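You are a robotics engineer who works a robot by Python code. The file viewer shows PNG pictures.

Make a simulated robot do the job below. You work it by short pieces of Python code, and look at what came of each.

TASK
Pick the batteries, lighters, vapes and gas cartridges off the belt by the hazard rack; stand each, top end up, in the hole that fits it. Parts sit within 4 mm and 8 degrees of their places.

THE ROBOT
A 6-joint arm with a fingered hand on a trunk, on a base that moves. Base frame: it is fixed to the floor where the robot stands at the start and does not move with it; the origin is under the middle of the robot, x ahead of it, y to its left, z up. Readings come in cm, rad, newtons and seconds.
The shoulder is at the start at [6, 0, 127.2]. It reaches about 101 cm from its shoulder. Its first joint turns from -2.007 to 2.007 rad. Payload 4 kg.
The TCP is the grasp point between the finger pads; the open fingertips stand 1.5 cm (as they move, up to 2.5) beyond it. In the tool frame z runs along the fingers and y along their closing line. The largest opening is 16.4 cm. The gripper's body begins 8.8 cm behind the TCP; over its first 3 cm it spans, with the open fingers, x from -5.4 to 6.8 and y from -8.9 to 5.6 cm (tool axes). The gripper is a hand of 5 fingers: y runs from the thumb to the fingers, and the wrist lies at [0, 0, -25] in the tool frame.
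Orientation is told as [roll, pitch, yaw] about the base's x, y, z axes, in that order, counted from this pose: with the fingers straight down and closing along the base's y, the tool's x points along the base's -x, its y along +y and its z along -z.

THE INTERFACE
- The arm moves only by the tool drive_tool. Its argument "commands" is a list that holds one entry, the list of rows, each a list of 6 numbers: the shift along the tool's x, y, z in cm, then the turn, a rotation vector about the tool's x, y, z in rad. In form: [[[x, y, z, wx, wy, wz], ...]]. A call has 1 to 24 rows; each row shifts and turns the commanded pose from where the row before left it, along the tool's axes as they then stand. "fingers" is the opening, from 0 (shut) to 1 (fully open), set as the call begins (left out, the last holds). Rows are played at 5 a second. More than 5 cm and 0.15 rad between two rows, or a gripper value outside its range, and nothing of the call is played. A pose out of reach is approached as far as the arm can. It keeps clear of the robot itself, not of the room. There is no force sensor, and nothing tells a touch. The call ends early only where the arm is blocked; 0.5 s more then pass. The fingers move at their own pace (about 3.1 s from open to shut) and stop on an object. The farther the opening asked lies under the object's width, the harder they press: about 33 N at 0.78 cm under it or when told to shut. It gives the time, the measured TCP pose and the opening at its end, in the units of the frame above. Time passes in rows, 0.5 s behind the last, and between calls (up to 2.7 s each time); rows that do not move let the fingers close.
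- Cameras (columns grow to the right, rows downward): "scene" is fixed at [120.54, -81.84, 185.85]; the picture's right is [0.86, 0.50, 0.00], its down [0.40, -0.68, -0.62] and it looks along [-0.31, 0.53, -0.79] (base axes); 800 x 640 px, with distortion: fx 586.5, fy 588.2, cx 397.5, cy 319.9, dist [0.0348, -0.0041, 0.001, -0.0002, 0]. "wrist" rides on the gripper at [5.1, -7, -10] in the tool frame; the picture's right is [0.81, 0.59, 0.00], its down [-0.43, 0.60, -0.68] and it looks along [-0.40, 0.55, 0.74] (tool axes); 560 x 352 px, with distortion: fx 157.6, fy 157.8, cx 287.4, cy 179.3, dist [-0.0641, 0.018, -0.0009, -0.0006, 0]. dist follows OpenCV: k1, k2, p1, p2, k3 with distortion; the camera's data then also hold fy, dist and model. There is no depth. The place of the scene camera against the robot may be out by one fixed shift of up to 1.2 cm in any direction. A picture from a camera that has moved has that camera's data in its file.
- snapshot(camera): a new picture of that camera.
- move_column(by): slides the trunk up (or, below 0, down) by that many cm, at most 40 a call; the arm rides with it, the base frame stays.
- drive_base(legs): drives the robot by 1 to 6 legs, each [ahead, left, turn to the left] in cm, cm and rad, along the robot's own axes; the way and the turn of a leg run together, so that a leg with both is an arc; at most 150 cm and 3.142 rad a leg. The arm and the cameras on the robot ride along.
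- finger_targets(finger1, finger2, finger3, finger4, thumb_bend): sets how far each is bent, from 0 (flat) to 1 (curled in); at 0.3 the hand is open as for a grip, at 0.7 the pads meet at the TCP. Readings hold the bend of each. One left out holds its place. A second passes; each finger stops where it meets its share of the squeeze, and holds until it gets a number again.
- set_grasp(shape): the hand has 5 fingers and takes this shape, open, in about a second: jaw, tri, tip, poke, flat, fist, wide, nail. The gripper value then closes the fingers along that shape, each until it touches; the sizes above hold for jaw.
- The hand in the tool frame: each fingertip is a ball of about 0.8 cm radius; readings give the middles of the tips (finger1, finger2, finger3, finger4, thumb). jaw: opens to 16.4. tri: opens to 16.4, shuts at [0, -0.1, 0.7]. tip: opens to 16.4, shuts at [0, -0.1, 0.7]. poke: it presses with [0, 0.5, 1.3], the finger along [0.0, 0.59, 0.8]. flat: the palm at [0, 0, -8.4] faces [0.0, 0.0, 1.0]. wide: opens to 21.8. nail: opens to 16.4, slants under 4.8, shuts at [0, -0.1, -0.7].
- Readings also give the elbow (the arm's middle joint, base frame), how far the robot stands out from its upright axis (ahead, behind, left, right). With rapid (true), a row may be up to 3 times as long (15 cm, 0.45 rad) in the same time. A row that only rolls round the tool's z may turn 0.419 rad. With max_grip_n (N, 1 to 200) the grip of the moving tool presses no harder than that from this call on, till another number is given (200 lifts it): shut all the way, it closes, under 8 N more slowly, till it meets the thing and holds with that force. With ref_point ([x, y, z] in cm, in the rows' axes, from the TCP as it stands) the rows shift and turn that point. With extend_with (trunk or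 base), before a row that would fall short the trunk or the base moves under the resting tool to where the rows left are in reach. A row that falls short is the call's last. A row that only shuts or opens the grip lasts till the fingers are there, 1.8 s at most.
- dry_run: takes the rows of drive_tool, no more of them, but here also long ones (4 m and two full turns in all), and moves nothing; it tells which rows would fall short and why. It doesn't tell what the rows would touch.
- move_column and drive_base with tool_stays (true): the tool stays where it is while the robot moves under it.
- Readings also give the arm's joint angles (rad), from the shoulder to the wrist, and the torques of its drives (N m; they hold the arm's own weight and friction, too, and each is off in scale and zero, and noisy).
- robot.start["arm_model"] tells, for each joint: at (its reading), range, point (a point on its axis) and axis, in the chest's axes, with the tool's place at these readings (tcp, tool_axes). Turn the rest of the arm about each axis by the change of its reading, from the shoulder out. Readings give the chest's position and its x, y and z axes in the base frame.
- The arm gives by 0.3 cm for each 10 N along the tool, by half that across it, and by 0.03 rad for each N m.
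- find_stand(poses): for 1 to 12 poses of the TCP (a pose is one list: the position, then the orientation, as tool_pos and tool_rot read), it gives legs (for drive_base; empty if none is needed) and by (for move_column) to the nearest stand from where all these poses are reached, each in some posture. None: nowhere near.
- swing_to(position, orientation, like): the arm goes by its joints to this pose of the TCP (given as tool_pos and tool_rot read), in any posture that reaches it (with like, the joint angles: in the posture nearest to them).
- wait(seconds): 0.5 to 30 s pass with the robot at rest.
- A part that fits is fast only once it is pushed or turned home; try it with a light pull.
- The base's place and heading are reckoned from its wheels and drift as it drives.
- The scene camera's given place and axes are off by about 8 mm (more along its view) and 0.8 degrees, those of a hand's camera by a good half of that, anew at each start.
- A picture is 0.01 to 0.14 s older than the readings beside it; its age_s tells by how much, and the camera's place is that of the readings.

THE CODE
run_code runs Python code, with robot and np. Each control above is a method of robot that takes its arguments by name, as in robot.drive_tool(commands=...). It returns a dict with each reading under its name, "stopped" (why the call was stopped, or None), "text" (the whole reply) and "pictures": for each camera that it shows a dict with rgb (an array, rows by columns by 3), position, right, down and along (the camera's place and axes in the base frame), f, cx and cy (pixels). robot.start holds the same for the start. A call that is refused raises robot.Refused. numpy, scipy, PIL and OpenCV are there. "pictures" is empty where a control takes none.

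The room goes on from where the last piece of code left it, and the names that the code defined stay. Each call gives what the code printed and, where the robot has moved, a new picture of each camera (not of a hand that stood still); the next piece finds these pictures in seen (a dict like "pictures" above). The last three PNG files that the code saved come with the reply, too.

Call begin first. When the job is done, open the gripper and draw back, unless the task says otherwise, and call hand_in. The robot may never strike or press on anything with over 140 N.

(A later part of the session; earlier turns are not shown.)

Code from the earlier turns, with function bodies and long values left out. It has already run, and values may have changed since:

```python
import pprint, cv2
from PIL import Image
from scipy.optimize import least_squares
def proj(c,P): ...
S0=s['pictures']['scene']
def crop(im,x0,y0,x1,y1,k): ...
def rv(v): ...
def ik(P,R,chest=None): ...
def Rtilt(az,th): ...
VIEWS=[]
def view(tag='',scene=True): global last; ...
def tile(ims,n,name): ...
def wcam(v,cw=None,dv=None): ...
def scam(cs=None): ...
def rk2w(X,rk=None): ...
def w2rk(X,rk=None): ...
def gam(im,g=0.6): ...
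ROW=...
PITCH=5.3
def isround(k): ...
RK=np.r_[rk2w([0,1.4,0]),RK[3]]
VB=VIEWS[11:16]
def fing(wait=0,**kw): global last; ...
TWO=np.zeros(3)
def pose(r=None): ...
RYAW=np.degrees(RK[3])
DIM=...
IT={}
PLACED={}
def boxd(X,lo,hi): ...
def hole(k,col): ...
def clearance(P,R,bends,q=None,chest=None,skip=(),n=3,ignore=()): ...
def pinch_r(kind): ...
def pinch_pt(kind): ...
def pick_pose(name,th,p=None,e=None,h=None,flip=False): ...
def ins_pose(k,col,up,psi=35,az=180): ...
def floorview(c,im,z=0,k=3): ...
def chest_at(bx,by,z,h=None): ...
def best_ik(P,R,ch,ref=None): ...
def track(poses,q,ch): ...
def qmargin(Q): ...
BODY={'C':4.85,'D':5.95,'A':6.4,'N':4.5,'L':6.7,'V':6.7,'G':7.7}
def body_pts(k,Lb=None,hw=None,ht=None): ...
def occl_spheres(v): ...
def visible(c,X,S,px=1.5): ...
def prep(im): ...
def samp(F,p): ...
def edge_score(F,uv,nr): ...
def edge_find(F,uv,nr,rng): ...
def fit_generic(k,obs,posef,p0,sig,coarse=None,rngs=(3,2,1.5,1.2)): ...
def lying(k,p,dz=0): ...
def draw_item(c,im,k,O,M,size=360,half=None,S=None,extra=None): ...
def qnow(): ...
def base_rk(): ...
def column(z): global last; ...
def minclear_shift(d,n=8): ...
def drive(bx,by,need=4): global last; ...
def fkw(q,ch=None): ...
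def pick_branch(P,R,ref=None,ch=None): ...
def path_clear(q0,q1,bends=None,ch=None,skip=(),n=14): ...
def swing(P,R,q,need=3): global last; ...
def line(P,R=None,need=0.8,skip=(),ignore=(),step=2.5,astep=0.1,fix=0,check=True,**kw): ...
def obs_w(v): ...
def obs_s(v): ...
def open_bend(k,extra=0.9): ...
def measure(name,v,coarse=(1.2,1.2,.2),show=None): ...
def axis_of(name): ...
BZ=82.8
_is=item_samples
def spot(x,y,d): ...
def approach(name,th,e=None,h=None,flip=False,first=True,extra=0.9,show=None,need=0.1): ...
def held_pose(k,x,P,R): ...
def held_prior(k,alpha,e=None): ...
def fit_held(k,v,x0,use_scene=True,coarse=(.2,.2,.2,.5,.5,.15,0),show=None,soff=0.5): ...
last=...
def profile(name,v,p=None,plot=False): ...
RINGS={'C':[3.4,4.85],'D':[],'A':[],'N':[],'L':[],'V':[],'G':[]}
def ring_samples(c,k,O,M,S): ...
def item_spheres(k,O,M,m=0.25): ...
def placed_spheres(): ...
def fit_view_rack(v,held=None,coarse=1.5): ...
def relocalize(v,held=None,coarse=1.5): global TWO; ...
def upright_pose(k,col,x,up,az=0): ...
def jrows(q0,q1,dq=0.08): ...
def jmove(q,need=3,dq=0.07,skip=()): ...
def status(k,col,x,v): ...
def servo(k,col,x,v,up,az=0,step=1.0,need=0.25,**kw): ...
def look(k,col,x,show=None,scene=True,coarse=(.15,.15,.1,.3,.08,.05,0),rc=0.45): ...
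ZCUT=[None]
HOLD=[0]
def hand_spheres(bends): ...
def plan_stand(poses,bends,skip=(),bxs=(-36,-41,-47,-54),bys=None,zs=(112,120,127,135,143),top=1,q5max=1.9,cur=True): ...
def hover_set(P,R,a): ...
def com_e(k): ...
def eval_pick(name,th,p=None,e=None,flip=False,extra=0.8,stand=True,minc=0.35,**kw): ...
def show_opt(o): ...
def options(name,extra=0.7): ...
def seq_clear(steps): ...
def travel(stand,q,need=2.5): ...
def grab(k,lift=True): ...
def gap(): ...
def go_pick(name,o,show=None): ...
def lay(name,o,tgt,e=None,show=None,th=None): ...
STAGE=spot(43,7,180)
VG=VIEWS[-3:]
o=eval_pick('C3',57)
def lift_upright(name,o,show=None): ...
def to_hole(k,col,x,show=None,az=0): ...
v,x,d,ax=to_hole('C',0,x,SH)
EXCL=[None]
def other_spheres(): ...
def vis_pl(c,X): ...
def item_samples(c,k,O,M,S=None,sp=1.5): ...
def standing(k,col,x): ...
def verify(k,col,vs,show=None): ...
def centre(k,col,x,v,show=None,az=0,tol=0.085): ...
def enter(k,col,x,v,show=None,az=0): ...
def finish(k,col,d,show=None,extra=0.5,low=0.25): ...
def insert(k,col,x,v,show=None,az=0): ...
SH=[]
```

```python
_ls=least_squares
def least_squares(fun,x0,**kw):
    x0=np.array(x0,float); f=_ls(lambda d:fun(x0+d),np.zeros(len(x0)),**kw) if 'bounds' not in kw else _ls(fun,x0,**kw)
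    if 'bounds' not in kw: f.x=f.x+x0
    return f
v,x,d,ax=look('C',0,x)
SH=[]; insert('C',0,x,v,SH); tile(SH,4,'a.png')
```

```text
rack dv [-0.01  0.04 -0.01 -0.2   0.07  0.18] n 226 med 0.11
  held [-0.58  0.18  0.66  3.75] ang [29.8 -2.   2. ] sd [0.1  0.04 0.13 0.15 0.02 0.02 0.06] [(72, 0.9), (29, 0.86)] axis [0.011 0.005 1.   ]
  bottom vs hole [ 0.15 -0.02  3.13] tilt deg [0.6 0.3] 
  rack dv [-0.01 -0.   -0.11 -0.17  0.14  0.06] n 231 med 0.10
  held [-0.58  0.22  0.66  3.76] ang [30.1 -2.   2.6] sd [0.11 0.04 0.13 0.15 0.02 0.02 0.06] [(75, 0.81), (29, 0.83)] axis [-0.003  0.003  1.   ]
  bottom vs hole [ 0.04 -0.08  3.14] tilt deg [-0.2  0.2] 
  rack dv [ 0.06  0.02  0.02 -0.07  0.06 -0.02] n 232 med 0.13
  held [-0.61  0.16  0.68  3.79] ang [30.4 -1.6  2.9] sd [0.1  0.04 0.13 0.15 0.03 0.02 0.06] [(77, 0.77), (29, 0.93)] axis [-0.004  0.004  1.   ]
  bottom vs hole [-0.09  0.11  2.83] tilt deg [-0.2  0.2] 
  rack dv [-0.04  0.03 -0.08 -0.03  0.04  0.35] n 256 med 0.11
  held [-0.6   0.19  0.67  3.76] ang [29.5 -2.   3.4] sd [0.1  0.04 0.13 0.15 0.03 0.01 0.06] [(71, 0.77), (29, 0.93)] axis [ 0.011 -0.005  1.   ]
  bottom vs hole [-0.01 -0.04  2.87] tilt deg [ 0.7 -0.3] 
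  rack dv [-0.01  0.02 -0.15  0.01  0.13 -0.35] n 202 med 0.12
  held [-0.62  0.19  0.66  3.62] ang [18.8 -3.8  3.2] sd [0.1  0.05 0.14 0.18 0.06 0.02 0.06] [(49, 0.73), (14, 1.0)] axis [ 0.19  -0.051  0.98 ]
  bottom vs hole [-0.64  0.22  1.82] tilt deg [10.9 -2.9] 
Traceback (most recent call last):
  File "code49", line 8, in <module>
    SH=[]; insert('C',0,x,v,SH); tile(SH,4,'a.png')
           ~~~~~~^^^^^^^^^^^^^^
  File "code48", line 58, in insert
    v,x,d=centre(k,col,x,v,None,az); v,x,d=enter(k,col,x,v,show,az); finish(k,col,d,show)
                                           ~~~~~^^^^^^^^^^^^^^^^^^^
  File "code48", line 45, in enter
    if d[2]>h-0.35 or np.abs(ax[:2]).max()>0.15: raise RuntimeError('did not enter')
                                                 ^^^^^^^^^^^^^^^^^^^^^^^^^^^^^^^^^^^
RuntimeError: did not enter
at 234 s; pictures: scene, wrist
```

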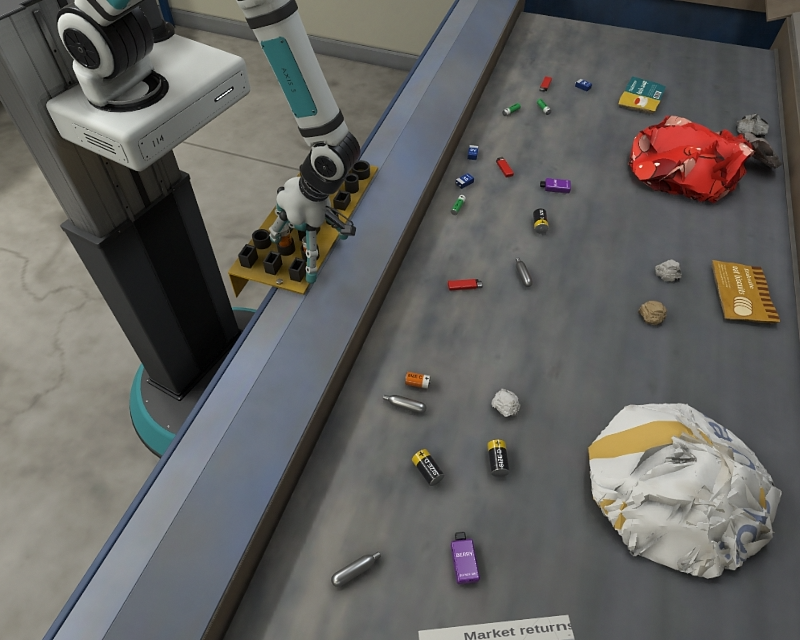

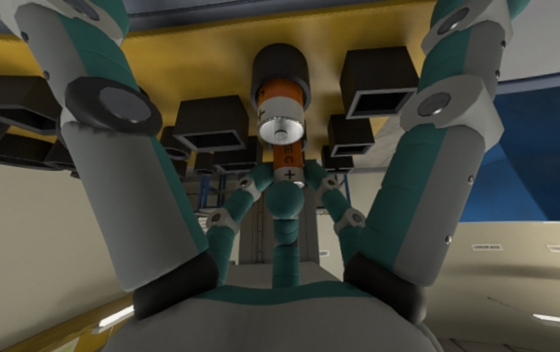

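```python
va,vb=VIEWS[-2],VIEWS[-1]; print(w2rk(va['P']),w2rk(vb['P']),va['r']['fingertips'][1],vb['r']['fingertips'][1])
ims=[]
for v_ in (va,vb):
    O,M=held_pose('C',x,v_['P'],v_['R']); ims+=[crop(gam(v_['w']['rgb']),250,125,325,200,6),crop(gam(v_['s']['rgb']),262,215,312,265,9),draw_item(*obs_s(v_)[:2],'C',O,M,450,S=obs_s(v_)[2])]
tile(ims,3,'a.png')
```

```text
[0.891 5.913 6.901] [0.922 5.987 5.63 ] [1.33, 1.69, 1.03] [1.33, 1.69, 1.03]
at 234 s; pictures: a.png
```

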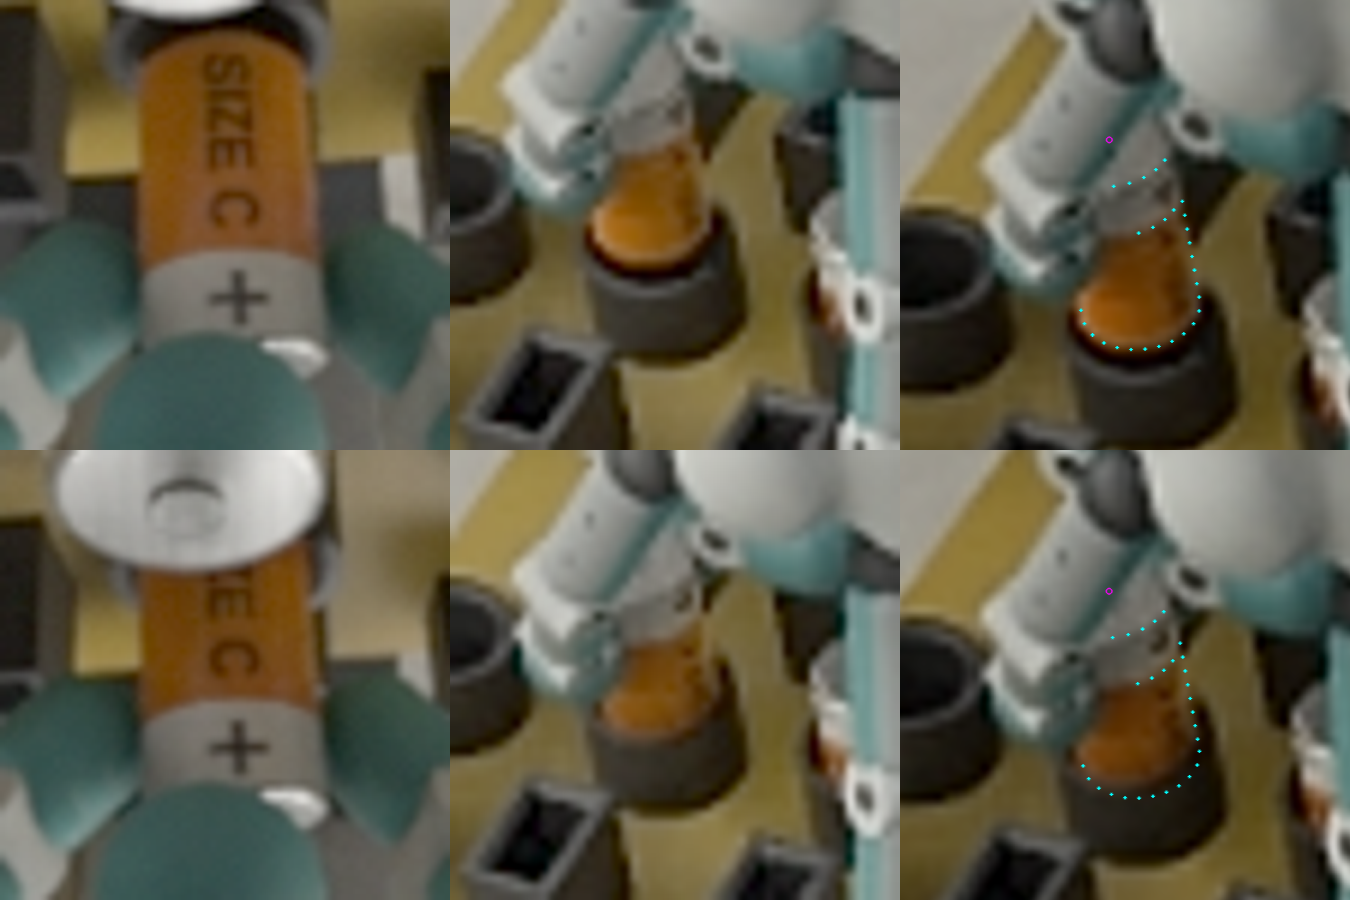

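```python
SIG=[[.15,.2,.15,.4,.4,.12,.06]]
def fit_held(k,v,x0,use_scene=True,coarse=(.2,.2,.2,.5,.5,.15,0),show=None):
    obs=[obs_w(v)]+([obs_s(v)] if use_scene else []); co=None if coarse is None else np.array(coarse,float); sig=list(SIG[0])
    if isround(k): sig[6]=0.001
    x,sd,ql=fit_generic(k,obs,lambda x:held_pose(k,x,v['P'],v['R']),x0,sig,co)
    O,M=held_pose(k,x,v['P'],v['R'])
    if VERB[0]: print('  held',x[:4].round(2),'ang',np.degrees(x[4:]).round(1),ql)
    if show is not None:
        for o in obs: show.append(draw_item(*o[:2],k,O,M,S=o[2]))
    return x
VERB=[1]
def enter(k,col,x,v,show=None,az=0):
    h=ROW[k][1]; t0_=np.array(last['fingertips']); servo(k,col,x,v,h-0.75,az,step=0.35); ZCUT[0]=RK[2]+h+0.1; s0=SIG[0]; SIG[0]=[.08,.1,.08,.35,.05,.04,.04]
    try: v1,x1,d,ax=look(k,col,x,show,coarse=(.05,.05,.05,.7,.03,.03,0))
    finally: ZCUT[0]=None; SIG[0]=s0
    dt=np.abs(np.array(last['fingertips'])-t0_).max(); print('  tips moved %.2f'%dt)
    if d[2]>h-0.35 or np.abs(ax[:2]).max()>0.15 or dt>0.35: raise RuntimeError('did not enter')
    return v1,x1,d
def relocalize(v,held=None,coarse=1.5):
    global TWO
    dv,n,m=fit_view_rack(v,held,coarse)
    if n<90 or m>0.2 or np.abs(dv[:3]).max()>0.3: print('  rack dv',(dv*[1,1,1,100,100,100]).round(2),'n',n,'med %.2f'%m)
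    if n<60 or m>0.25: raise RuntimeError('poor rack fit')
    Pn=v['P']+dv[:3]; Rn=rv(dv[3:])@v['R']; TWO=TWO+[0,0,dv[5]*0.6]; TWO[:2]+=(Pn-pose(v['r'])[0])[:2]
    v['P'],v['R']=Pn,Rn
d,ax=status('C',0,x,vb); SH=[]; finish('C',0,d,SH); tile(SH,2,'a.png')
```

```text
bottom vs hole [0.07 0.06 1.6 ] tilt deg [ 0.1 -0.3] 
  release at up 0.60 [(0.51, 'plate', 'tip1')]
  STANDS C 0 offset [-0.02  0.03  0.05] tilt [ 0.6 -0.2] [(56, 0.96), (30, 0.8)]
at 239 s; pictures: scene, wrist, a.png
```

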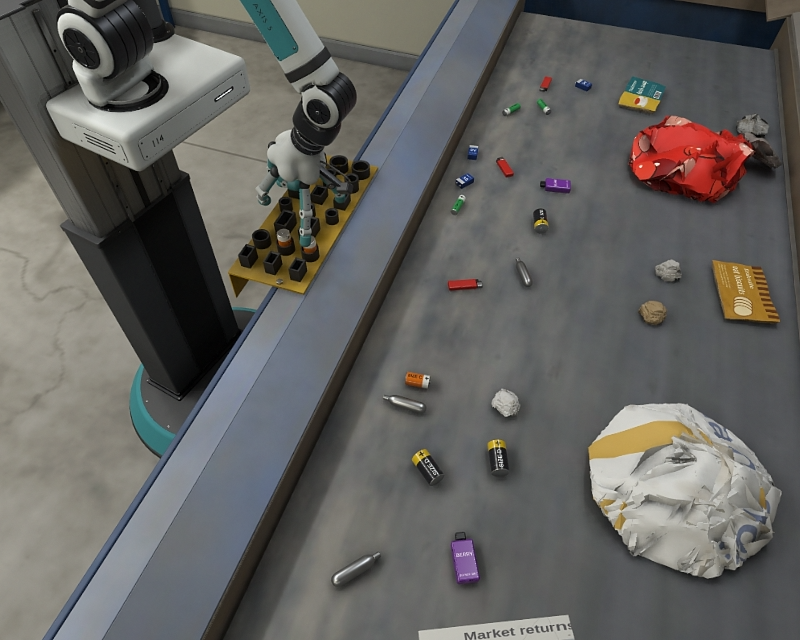

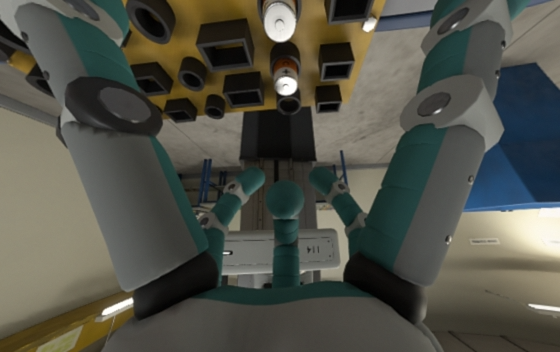

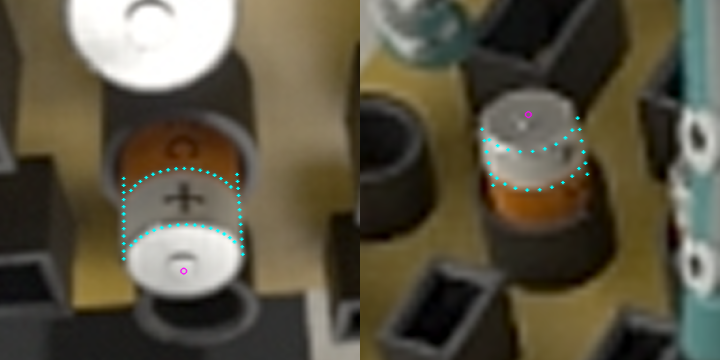

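```python
def strip(v,name,p=None,k=40,z=None,wide=3):
    kk=name[0]; O,M=lying(kk,IT[name] if p is None else p); xs,ys=np.meshgrid(np.arange(-1.5,10.5,1/k),np.arange(wide,-wide,-1/k))
    X=O+xs.reshape(-1,1)*M[:,0]+ys.reshape(-1,1)*M[:,1]+[0,0,z or 0]; uv=proj(wcam(v),X).astype(np.float32)
    o=cv2.remap(gam(v['w']['rgb'],.75),uv[:,0].reshape(xs.shape),uv[:,1].reshape(xs.shape),cv2.INTER_CUBIC)
    for i in range(0,11): cv2.line(o,(int((i+1.5)*k),0),(int((i+1.5)*k),14 if i%5 else 26),(0,255,255),1)
    for i in range(-2,3): cv2.line(o,(0,int((wide-i)*k)),(14 if i else 26,int((wide-i)*k)),(0,255,255),1)
    return o
p,sd,ql=fit_generic('D',[obs_w(v) for v in VG],lambda x:lying('D',x[:3],x[3]),np.r_[IT['D2'],0],[1,1,.2,.3],np.array([.5,.5,.1,.2])); print(p,IT['D2'],ql)
print([profile('D2',v,p[:3]) for v in VG])
tile([strip(v,'G2') for v in VG]+[strip(v,'D2',p[:3]) for v in VG],3,'a.png')
```

```text
[102.452 -37.783   2.693   0.017] [102.592 -37.976   2.672] [(93, 0.68), (117, 0.5), (131, 0.64)]
[[(np.float64(0.02), 74), (np.float64(0.4), 95), (np.float64(1.12), 75), (np.float64(2.06), 86), (np.float64(2.68), 82), (np.float64(3.04), 127), (np.float64(3.78), 85), (np.float64(4.14), 116), (np.float64(5.14), 79), (np.float64(5.78), 87), (np.float64(6.28), 26)], [(np.float64(-0.02), 86), (np.float64(0.32), 76), (np.float64(0.76), 45), (np.float64(1.26), 82), (np.float64(2.06), 81), (np.float64(2.7), 57), (np.float64(3.04), 118), (np.float64(3.76), 89), (np.float64(4.16), 131), (np.float64(4.92), 85), (np.float64(5.78), 94), (np.float64(6.3), 22)], [(np.float64(-0.86), 24), (np.float64(-0.08), 96), (np.float64(0.34), 136), (np.float64(0.84), 124), (np.float64(2.02), 104), (np.float64(2.6), 102), (np.float64(3.02), 142), (np.float64(3.72), 101), (np.float64(4.14), 146), (np.float64(5.1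), 102), (np.float64(5.74), 102), (np.float64(6.34), 24)]]
at 239 s; pictures: a.png
```

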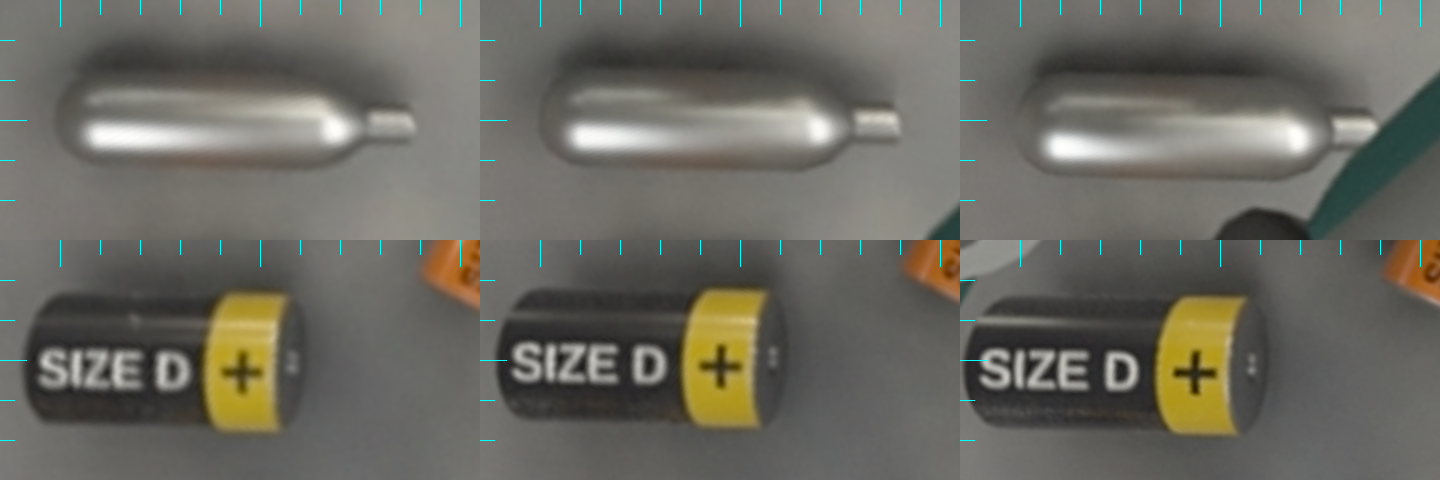

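```python
BODY['D']=5.78; DIM['D']=(5.95,1.65,1.65,1.55); RINGS['D']=[4.14,5.78]
_bp=body_pts
def body_pts(k,Lb=None,hw=None,ht=None):
    if k!='G': return _bp(k)
    hw=1.1; a=np.arange(24)*np.pi/12; prof=[(hw*(1-np.cos(t)),hw*np.sin(t)) for t in np.radians([12,30,50,70,90])]+[(5.9,hw),(6.5,1.02),(7.0,.84),(7.4,.6),(7.65,.37)]
    return np.concatenate([np.c_[np.full(24,x),r_*np.cos(a),r_*np.sin(a)] for x,r_ in prof])
BODY['G']=8.6
_rs=ring_samples
def ring_samples(c,k,O,M,S):
    if k!='G': return _rs(c,k,O,M,S)
    d=(c['position']-(O+M[:,0]*8.2))@M; n=np.cross([1,0,0],d); n/=np.linalg.norm(n); t=np.cross(n,[1,0,0]); t*=np.sign(t@d)
    xs=np.linspace(7.85,8.65,7 if c['f']<300 else 3); B=[[x,0,0]+s_*n*0.37 for s_ in(1,-1) for x in xs]; N=[s_*n for s_ in(1,-1) for x in xs]
    for y in(-.2,-.1,0,.1,.2): B.append([8.8,0,0]+n*y+t*np.sqrt(.37**2-y*y)); N.append([1.,0,0])
    B=np.array(B);N=np.array(N); X=O+B@M.T; nr=proj(c,X+0.05*N@M.T)-proj(c,X); nr/=np.linalg.norm(nr,axis=1)[:,None]; ok=visible(c,X,S); return B[ok],nr[ok]
CAP=[60,7,25]
def edge_score(F,uv,nr): return np.minimum(np.linalg.norm(samp(F,uv+0.9*nr)-samp(F,uv-0.9*nr),axis=-1),CAP[0])
def edge_find(F,uv,nr,rng):
    t=np.arange(-rng,rng+.01,.2); p=uv[:,None]+t[None,:,None]*nr[:,None]
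    g=np.linalg.norm(samp(F,p+0.75*nr[:,None])-samp(F,p-0.75*nr[:,None]),axis=-1); gw=np.minimum(g,CAP[0]*1.5)*np.exp(-0.5*(t/(rng*0.9))**2)
    loc=np.zeros_like(g,bool); loc[:,1:-1]=(g[:,1:-1]>=g[:,:-2])&(g[:,1:-1]>=g[:,2:]); i=(gw*loc).argmax(1); r=np.arange(len(uv))
    return uv+t[i][:,None]*nr,np.clip((g[r,i]-CAP[1])/CAP[2],0,1)*loc[r,i]
_fg=fit_generic
def fit_generic(k,obs,posef,p0,sig,coarse=None,rngs=(3,2,1.5,1.2)):
    CAP[:]=[16,4,12] if k=='G' else [45,7,25]
    return _fg(k,obs,posef,p0,sig,coarse,(1.5,1.2,1.2) if k=='G' else rngs)
SH=[]
for v in VG: measure('G2',v,(.7,.7,.12),SH)
for v in (VB[4],VB[3]): measure('G1',v,(.7,.7,.12),SH)
for n_ in ('G1','G2','G3'):
    p,sd,ql=fit_generic('G',[(scam(),S0['rgb'],None)],lambda x:lying('G',x),IT[n_],[.5,.5,.15],np.array([.5,.5,.12])); print(n_,p-IT[n_],ql); SH.append(draw_item(scam(),S0['rgb'],'G',*lying('G',p)))
tile(SH,4,'a.png')
```

```text
meas G2 d [ 0.11  0.06 -0.04] sd [0.04 0.02 0.01] [(110, 0.85)]
  meas G2 d [ 0.04  0.   -0.04] sd [0.04 0.02 0.01] [(129, 0.94)]
  meas G2 d [ 0.09  0.16 -0.02] sd [0.05 0.02 0.01] [(131, 0.85)]
  meas G1 d [ 0.21 -0.17  0.02] sd [0.07 0.07 0.02] [(69, 0.75)]
  meas G1 d [ 0.14 -0.08  0.01] sd [0.08 0.1  0.03] [(46, 0.85)]
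G1 [-0.156 -0.575 -0.03 ] [(51, 0.88)]
G2 [ 0.076 -0.064 -0.04 ] [(66, 0.7)]
G3 [-0.084 -0.064  0.001] [(80, 0.93)]
at 239 s; pictures: a.png
```

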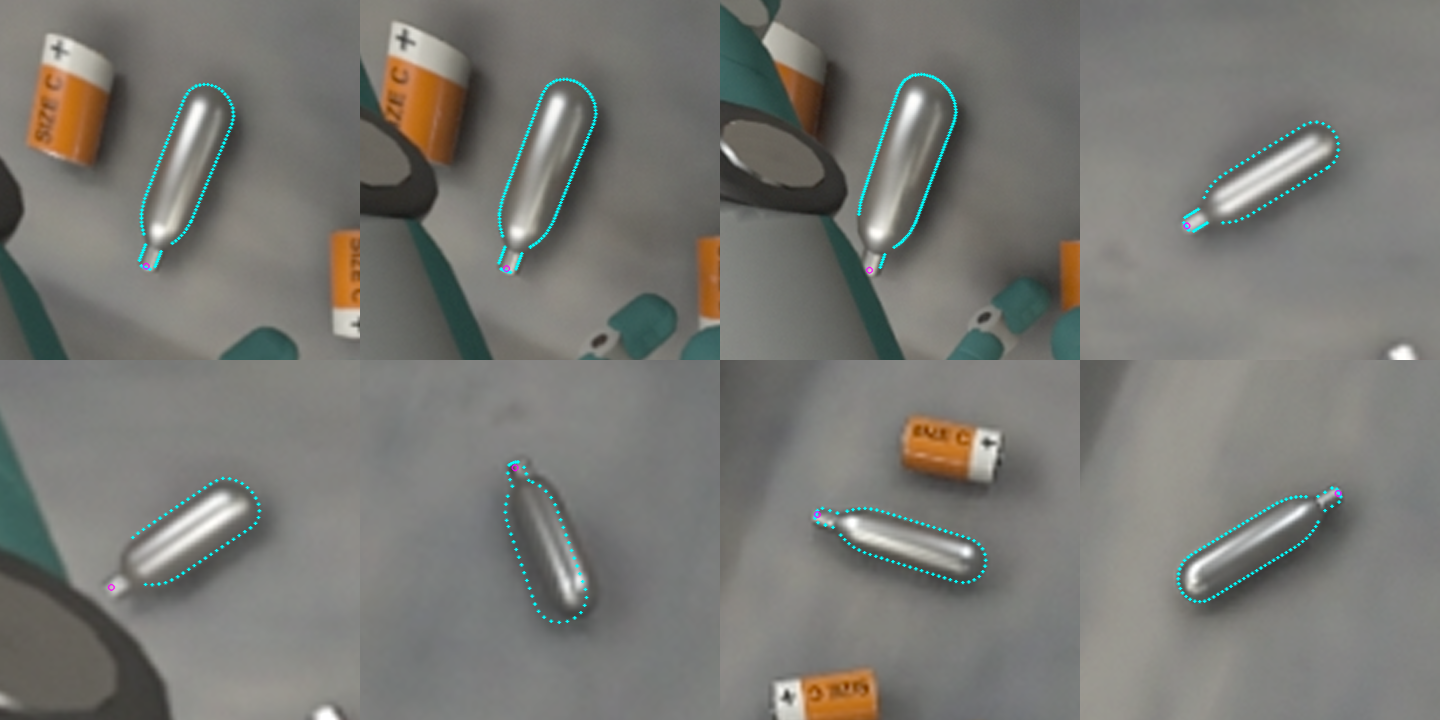

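```python
IT['G2']=IT['G2']+[.08,.06,-.035]; IT['G1']=IT['G1']+[.18,-.12,.015]; IT['D2']=np.array([102.45,-37.78,2.693])
for th in (30,40):
    for e in (4.9,4.4): show_opt(eval_pick('G2',th,e=e,extra=0.6))
for y in (-2,-1,0):
    IT['G9']=spot(43,y,180); show_opt(eval_pick('G9',57)); show_opt(eval_pick('C9',57,p=spot(43,9,180),stand=False)); del IT['G9']
```

```text
th 30 flip False at [  34.  -14. -180.] adj -0.57 (-0.57, 'C2', 'f4.2') 
  th 30 flip False at [  34.  -14. -180.] adj -0.63 (-0.63, 'C2', 'f4.2') 
  th 40 flip False at [  34.  -14. -180.] adj -0.76 (-0.76, 'C2', 'f4.1') 
  th 40 flip False at [  34.  -14. -180.] adj -0.73 (-0.73, 'C2', 'f4.2') 
  th 57 flip False at [  43.   -2. -180.] adj -0.44 (-0.44, 'C2', 'f2.1') 
  th 57 flip False at [  43.    9. -180.] adj 0.55 (2.87, 'rail', 'wrist') 
  th 57 flip False at [  43.   -1. -180.] adj -0.14 (-0.14, 'C2', 'f2.1') 
  th 57 flip False at [  43.    9. -180.] adj 0.55 (2.87, 'rail', 'wrist') 
  th 57 flip False at [  43.   -0. -180.] adj 0.35 (0.54, 'C2', 'f2.1') ((-35.9, 10.9, 135.0), 'm', 0.39, 'q', [-0.0, 1.4, 0.0, 1.4, -0.3, -0.7, 2.6])
  th 57 flip False at [  43.    9. -180.] adj 0.55 (1.98, 'G9', 'f2.1')
at 239 s; pictures: none, as the robot has not moved
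```

```python
HOFF=[0.0]
def pick_pose(name,th,p=None,e=None,h=None,flip=False):
    k=name[0];L,hw,ht,e0=DIM[k];p=IT[name] if p is None else p;e=e0 if e is None else e
    a=np.array([np.cos(p[2]),np.sin(p[2]),0]); G=np.r_[p[:2],BZ+(h or max(ht+HOFF[0],1.0))]+a*(L/2-e)
    R=Rtilt(np.degrees(p[2])+(0 if flip else 180),th); return G-R@pinch_pt(k),R
p,sd,ql=fit_generic('C',[obs_w(v) for v in VG[:2]],lambda x:lying('C',x),IT['C2'],[1,1,.2],np.array([.4,.4,.1])); print(p-IT['C2'],ql)
HOFF[0]=0.3
for flip in (False,True):
    for th in (0,8,15):
        for e in (2.55,2.1): show_opt(eval_pick('C2',th,e=e,flip=flip,extra=0.5,minc=0.2))
for tg in ((39,9,150),(40,8,180),(38,6,135)):
    show_opt(eval_pick('C2',0,p=spot(*tg),e=2.55,flip=False)); show_opt(eval_pick('C2',0,p=spot(*tg),e=2.55,flip=True)); show_opt(eval_pick('C2',57,p=spot(*tg)))
```

```text
[ 0.217 -0.009 -0.012] [(111, 0.77), (69, 0.68)]
  th 0 flip False at [34. -8.  8.] adj 0.54 (0.54, 'G2', 'f4.2') ((-35.9, 10.9, 127.0), 'm', 0.44, 'q', [0.1, 1.2, 0.0, 1.1, -0.0, 0.8, -1.0])
  th 0 flip False at [34. -8.  8.] adj 0.58 (0.58, 'G2', 'f4.2') ((-35.9, 10.9, 127.0), 'm', 0.43, 'q', [0.1, 1.2, 0.0, 1.1, -0.0, 0.8, -1.0])
  th 8 flip False at [34. -8.  8.] adj 0.48 (0.48, 'G2', 'f4.2') ((-35.9, 10.9, 135.0), 'm', 0.28, 'q', [0.1, 1.6, 0.0, 0.7, -0.1, 1.0, -1.0])
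  th 8 flip False at [34. -8.  8.] adj 0.52 (0.52, 'G2', 'f4.2') ((-35.9, 10.9, 135.0), 'm', 0.26, 'q', [0.1, 1.6, 0.0, 0.6, -0.1, 1.1, -1.0])
  th 15 flip False at [34. -8.  8.] adj 0.42 (0.42, 'G2', 'f4.2') 
  th 15 flip False at [34. -8.  8.] adj 0.46 (0.46, 'G2', 'f4.2') 
  th 0 flip True at [34. -8.  8.] adj 0.42 (0.42, 'G2', 'f2.2') ((-35.9, 10.9, 127.0), 'm', 0.5, 'q', [0.1, 1.3, 0.0, 1.0, -0.0, 0.8, 2.1])
  th 0 flip True at [34. -8.  8.] adj 0.46 (0.46, 'G2', 'f2.2') ((-35.9, 10.9, 127.0), 'm', 0.49, 'q', [0.1, 1.3, 0.0, 1.0, -0.0, 0.9, 2.1])
  th 8 flip True at [34. -8.  8.] adj 0.32 (0.32, 'G2', 'f2.2') ((-35.9, 10.9, 112.0), 'm', 0.46, 'q', [0.1, 0.9, 0.0, 1.3, 0.1, 0.8, 2.0])
  th 8 flip True at [34. -8.  8.] adj 0.37 (0.37, 'G2', 'f2.2') ((-35.9, 10.9, 112.0), 'm', 0.45, 'q', [0.1, 0.9, 0.0, 1.3, 0.1, 0.8, 2.0])
  th 15 flip True at [34. -8.  8.] adj 0.23 (0.23, 'G2', 'f2.2') ((-35.9, 10.9, 112.0), 'm', 0.5, 'q', [0.1, 0.8, 0.0, 1.5, 0.2, 0.6, 1.9])
  th 15 flip True at [34. -8.  8.] adj 0.27 (0.27, 'G2', 'f2.2') ((-35.9, 10.9, 112.0), 'm', 0.51, 'q', [0.1, 0.8, 0.0, 1.5, 0.2, 0.6, 1.9])
  th 0 flip False at [ 39.   9. 150.] adj 1.32 (5.82, 'junk0', 'tip1') ((-36.0, 33.6, 120.0), 'm', 0.22, 'q', [0.1, 1.4, 0.0, 0.6, -0.0, 1.1, 2.7])
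  th 0 flip True at [ 39.   9. 150.] adj 1.32 (1.38, 'L3', 'tip1') ((-35.9, 10.9, 135.0), 'm', 0.45, 'q', [-0.2, 1.5, 0.0, 0.8, 0.0, 0.9, -0.1])
  th 57 flip False at [ 39.   9. 150.] adj 0.85 (2.63, 'rail', 'wrist') ((-35.9, 10.9, 135.0), 'm', 0.61, 'q', [-0.4, 1.4, 0.0, 1.4, 0.9, -0.8, 2.2])
  th 0 flip False at [  40.    8. -180.] adj 1.32 (5.08, 'junk0', 'tip1') ((-35.9, 10.9, 127.0), 'm', 0.41, 'q', [-0.2, 1.4, 0.0, 0.8, 0.0, 1.0, 2.5])
  th 0 flip True at [  40.    8. -180.] adj 1.32 (4.78, 'L3', 'tip1') ((-35.9, 10.9, 134.9), 'm', 0.4, 'q', [-0.2, 1.5, 0.0, 0.7, 0.0, 0.9, -0.7])
  th 57 flip False at [  40.    8. -180.] adj 0.85 (1.63, 'rail', 'wrist') ((-35.9, 10.9, 135.0), 'm', 0.48, 'q', [-0.2, 1.4, 0.0, 1.5, -0.0, -0.8, 2.5])
  th 0 flip False at [ 38.   6. 135.] adj 1.32 (6.49, 'G2', 'tip1') ((-36.0, -6.5, 135.0), 'm', 0.21, 'q', [-0.4, 1.6, 0.0, 0.6, 0.0, 0.9, -2.8])
  th 0 flip True at [ 38.   6. 135.] adj 1.32 (1.67, 'L3', 'tip1') ((-35.9, 10.9, 135.0), 'm', 0.49, 'q', [-0.1, 1.5, 0.0, 0.9, 0.0, 0.8, 0.1])
  th 57 flip False at [ 38.   6. 135.] adj 0.85 (3.63, 'L3', 'palm') ((-35.9, 10.9, 135.0), 'm', 0.56, 'q', [-0.4, 1.5, 0.0, 1.3, 1.3, -0.8, 2.1])
at 239 s; pictures: none, as the robot has not moved
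```

```python
SH=[]; o=eval_pick('C2',0,e=2.55,extra=0.5,minc=0.2); go_pick('C2',o,SH); tile(SH,3,'a.png')
```

```text
travel zqz (8.46, 'itC1', 'tip2') t 252.4 base [-35.9  10.8 126.9]
  meas C2 d [ 0.08 -0.2  -0.01] sd [0.04 0.02 0.02] [(110, 0.81)]
  meas C2 d [0.09 0.03 0.01] sd [0.04 0.02 0.02] [(110, 0.79)]
  meas C2 d [-0.01  0.19 -0.04] sd [0.14 0.05 0.02] [(76, 0.55)]
  off (along,across,z) [ 0.08 -0.03 -0.11] yaw -0.036 q [ 0.08  1.23  0.    1.1   0.    0.82 -1.04]
at 257 s; pictures: scene, wrist, a.png
```

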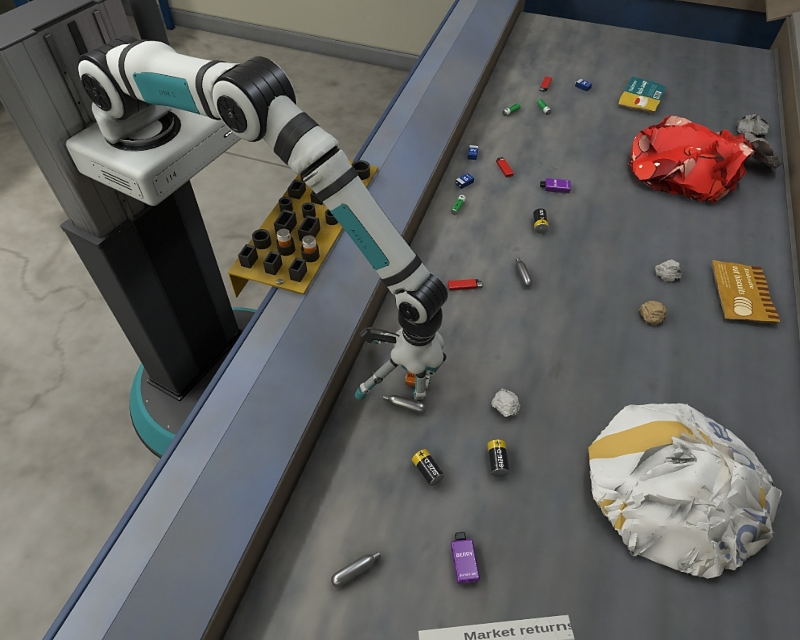

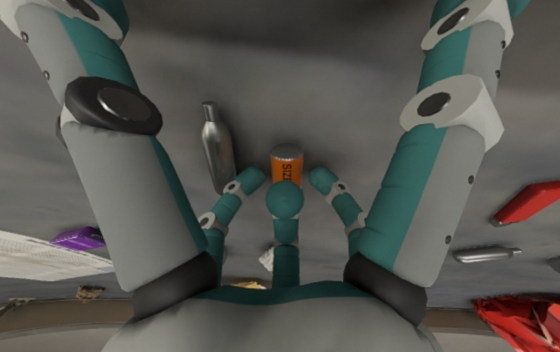

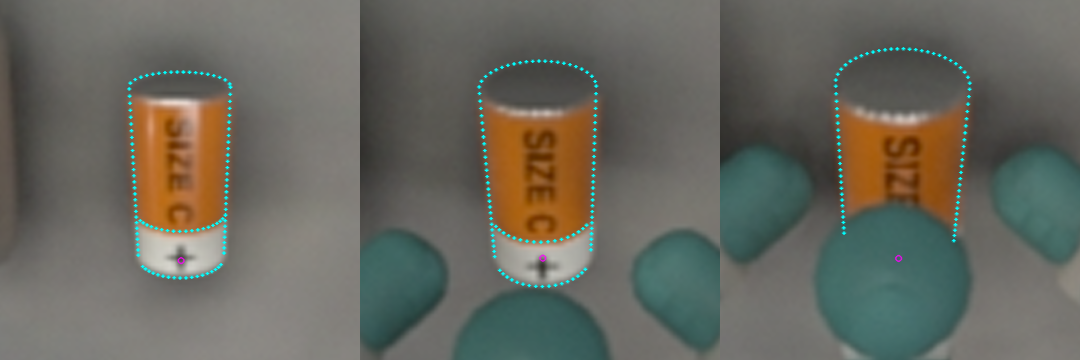

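```python
def ring_samples2(c,k,O,M,S,_r=ring_samples):
    if k!='G':
        d=(c['position']-O); d/=np.linalg.norm(d)
        if d@M[:,0]<-0.12 and isround(k):
            RINGS[k].append(0.0)
            try: return _r(c,k,O,M,S)
            finally: RINGS[k].pop()
    return _r(c,k,O,M,S)
ring_samples=ring_samples2
SH=[]; grab('C'); lay('C2',o,spot(40.5,8,175),show=SH); HOFF[0]=0.1
o=eval_pick('C2',57); show_opt(o); go_pick('C2',o,SH); tile(SH,4,'a.png')
```

```text
pinch gap 3.83 (item 2.60) [-0.65  1.98  0.89 -0.62 -1.85  0.85]
  th 0 flip False at [ 40.   8. 175.] adj 1.32 (4.29, 'junk0', 'tip1') ((-35.9, 10.8, 127.0), 'm', 0.4, 'q', [-0.2, 1.4, 0.0, 0.7, 0.0, 1.0, 2.6])
  travel zqz (9.05, 'rail', 'tip1') t 273.6 base [-35.8  11.  126.8]
  meas C2 d [ 0.26 -0.1  -0.03] sd [0.02 0.02 0.01] [(127, 0.85)]
  th 57 flip False at [ 41.   8. 173.] adj 0.65 (1.9, 'rail', 'wrist') ((-35.7, 11.0, 135.0), 'm', 0.53, 'q', [-0.2, 1.4, 0.0, 1.5, 0.2, -0.8, 2.5])
  travel zqz (5.92, 'C2', 'tip2') t 289.2 base [-35.9  11.  134.9]
  meas C2 d [0.02 0.17 0.  ] sd [0.03 0.03 0.02] [(96, 0.82)]
  meas C2 d [ 0.05 -0.02 -0.01] sd [0.03 0.02 0.02] [(88, 0.97)]
  meas C2 d [-0.16 -0.11  0.01] sd [0.02 0.02 0.01] [(109, 0.96)]
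  off (along,across,z) [-0.13 -0.08 -0.13] yaw 0.006 q [-0.21  1.4   0.    1.5   0.17 -0.77  2.46]
at 294 s; pictures: scene, wrist, a.png
```

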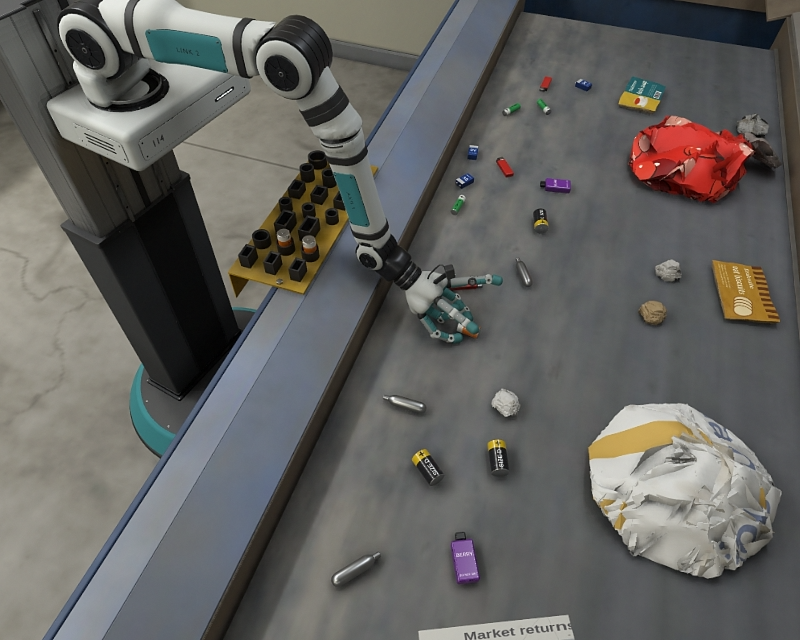

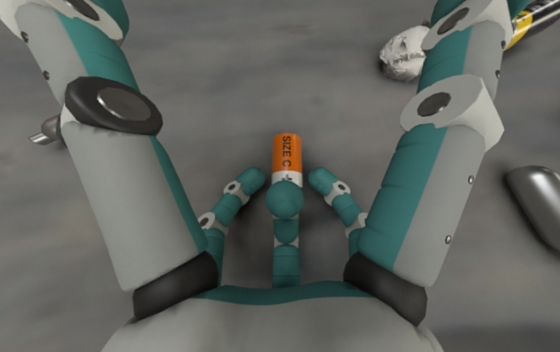

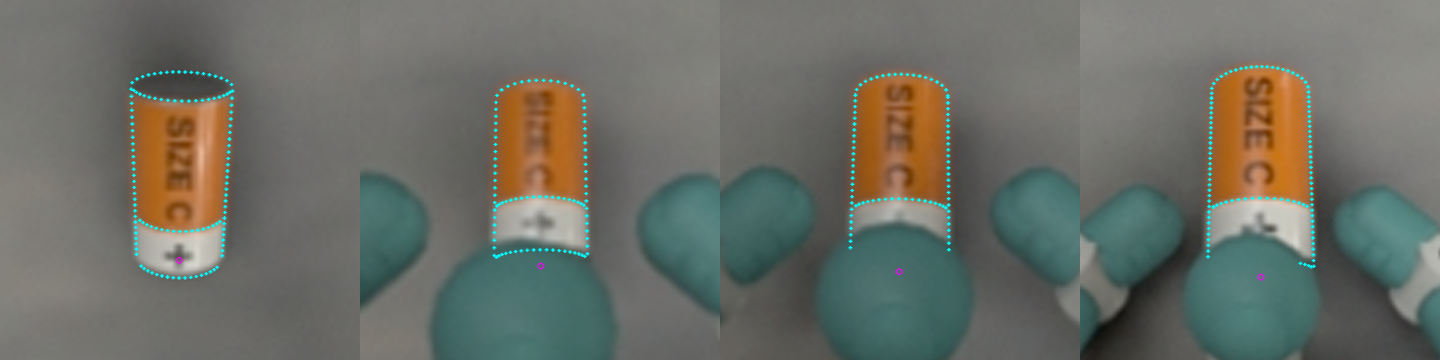

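```python
def to_hole(k,col,x,show=None,az=0):
    h=ROW[k][1]; ps=[upright_pose(k,col,x,u,az) for u in(0.3,3,6,12)]; B=last['bend']; far=abs(az)>90
    s_=plan_stand(ps,B,bxs=(-52,-60,-68,-75) if far else(-36,-42,-48,-54),bys=np.array([-16,-5,5,16] if far else[-16,-5,5])+ROW[k][0],zs=(108,114,120,127) if far else(120,127,135),q5max=1.2)[0]; print('  stand',s_['stand'],s_['m'],clearance(*ps[0],B,n=2))
    HOLD[0]=DIM[k][0]*0.75
    try: travel(s_['stand'],s_['Q'][-1],need=2)
    finally: HOLD[0]=0
    tall=max([DIM[kk][0] for kk,c in PLACED if abs(ROW[kk][0]-ROW[k][0])<7]+[h+2])
    line(*upright_pose(k,col,x,max(h+3.5,tall+0.8),az)); return look(k,col,x,show,rc=1.8)
SH=[]; grab('C'); x=lift_upright('C2',o,SH); v,x,d,ax=to_hole('C',-1,x,SH,az=180); tile(SH,3,'a.png'); print(TWO)
```

```text
pinch gap 3.80 (item 2.60) [-0.63  2.02  1.03 -0.49 -1.78  0.92]
  travel zqz (11.99, 'belt', 'load') t 303.5 base [-35.9  11.  134.9]
  held [-0.71  0.14  0.69  3.8 ] ang [23.7 -2.4 -0. ] [(86, 0.88)]
  stand (-75.0, 0.8, 108.0) 0.49 [(0.83, 'slC-1', 'tip4'), (1.02, 'slL-1', 'f4.2')]
  travel zqbz (7.06, 'itC0', 'load') t 320.5 base [-75.2   0.8 108.2]
  held [-0.68  0.1   0.68  3.82] ang [23.4 -1.4 -0. ] [(87, 0.92), (35, 0.94)]
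  bottom vs hole [-0.04 -0.05  5.95] tilt deg [-0.5 -0.9] 
[ 0.042  0.096 -0.005]
at 322 s; pictures: scene, wrist, a.png
```

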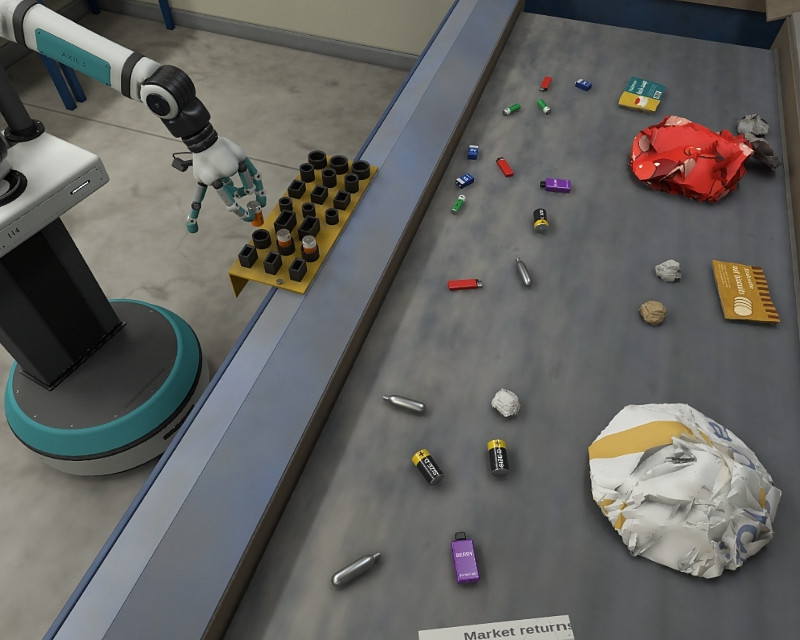

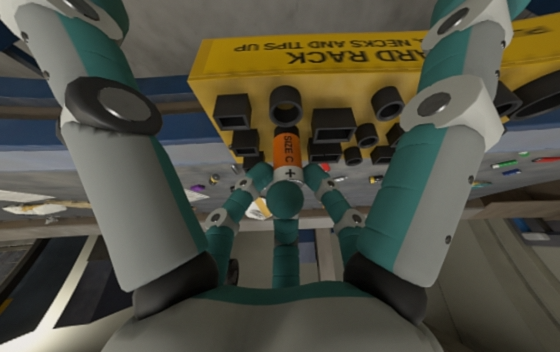

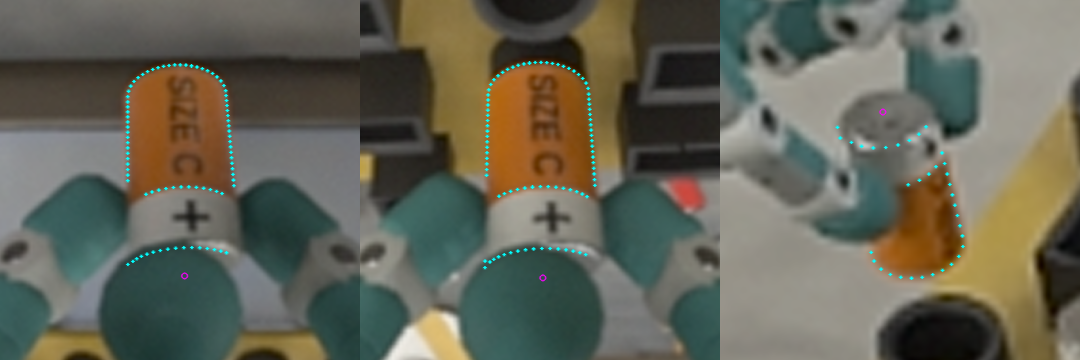

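```python
VERB[0]=0; SH=[]; insert('C',-1,x,v,SH,az=180); tile(SH,4,'a.png')
line(rk2w([-9,17,13]),Rtilt(RYAW+180,-22)); v=view('sign')
ys,zs=np.meshgrid(np.arange(40,-6,-1/30),np.arange(1,-8,-1/30)); uv=proj(wcam(v),rk2w(np.c_[np.full(ys.size,-8.2),ys.ravel(),zs.ravel()])).astype(np.float32)
Image.fromarray(cv2.remap(gam(v['w']['rgb']),uv[:,0].reshape(ys.shape),uv[:,1].reshape(ys.shape),cv2.INTER_CUBIC)).save('b.png')
```

```text
bottom vs hole [0.02 0.13 3.02] tilt deg [0.8 0.4] 
  bottom vs hole [-0.1  -0.04  2.71] tilt deg [1.2 0.4] 
  bottom vs hole [ 0.02 -0.05  2.76] tilt deg [0.1 0.1] 
  bottom vs hole [-0.08 -0.03  1.63] tilt deg [ 0.5 -0.1] 
  tips moved 0.00
  release at up 0.33 [(0.89, 'slL-1', 'f4.2')]
  STANDS C -1 offset [-0.  0.  0.] tilt [0.3 0.6] [(55, 0.96), (29, 0.93)]
at 333 s; pictures: scene, wrist, a.png, b.png
```

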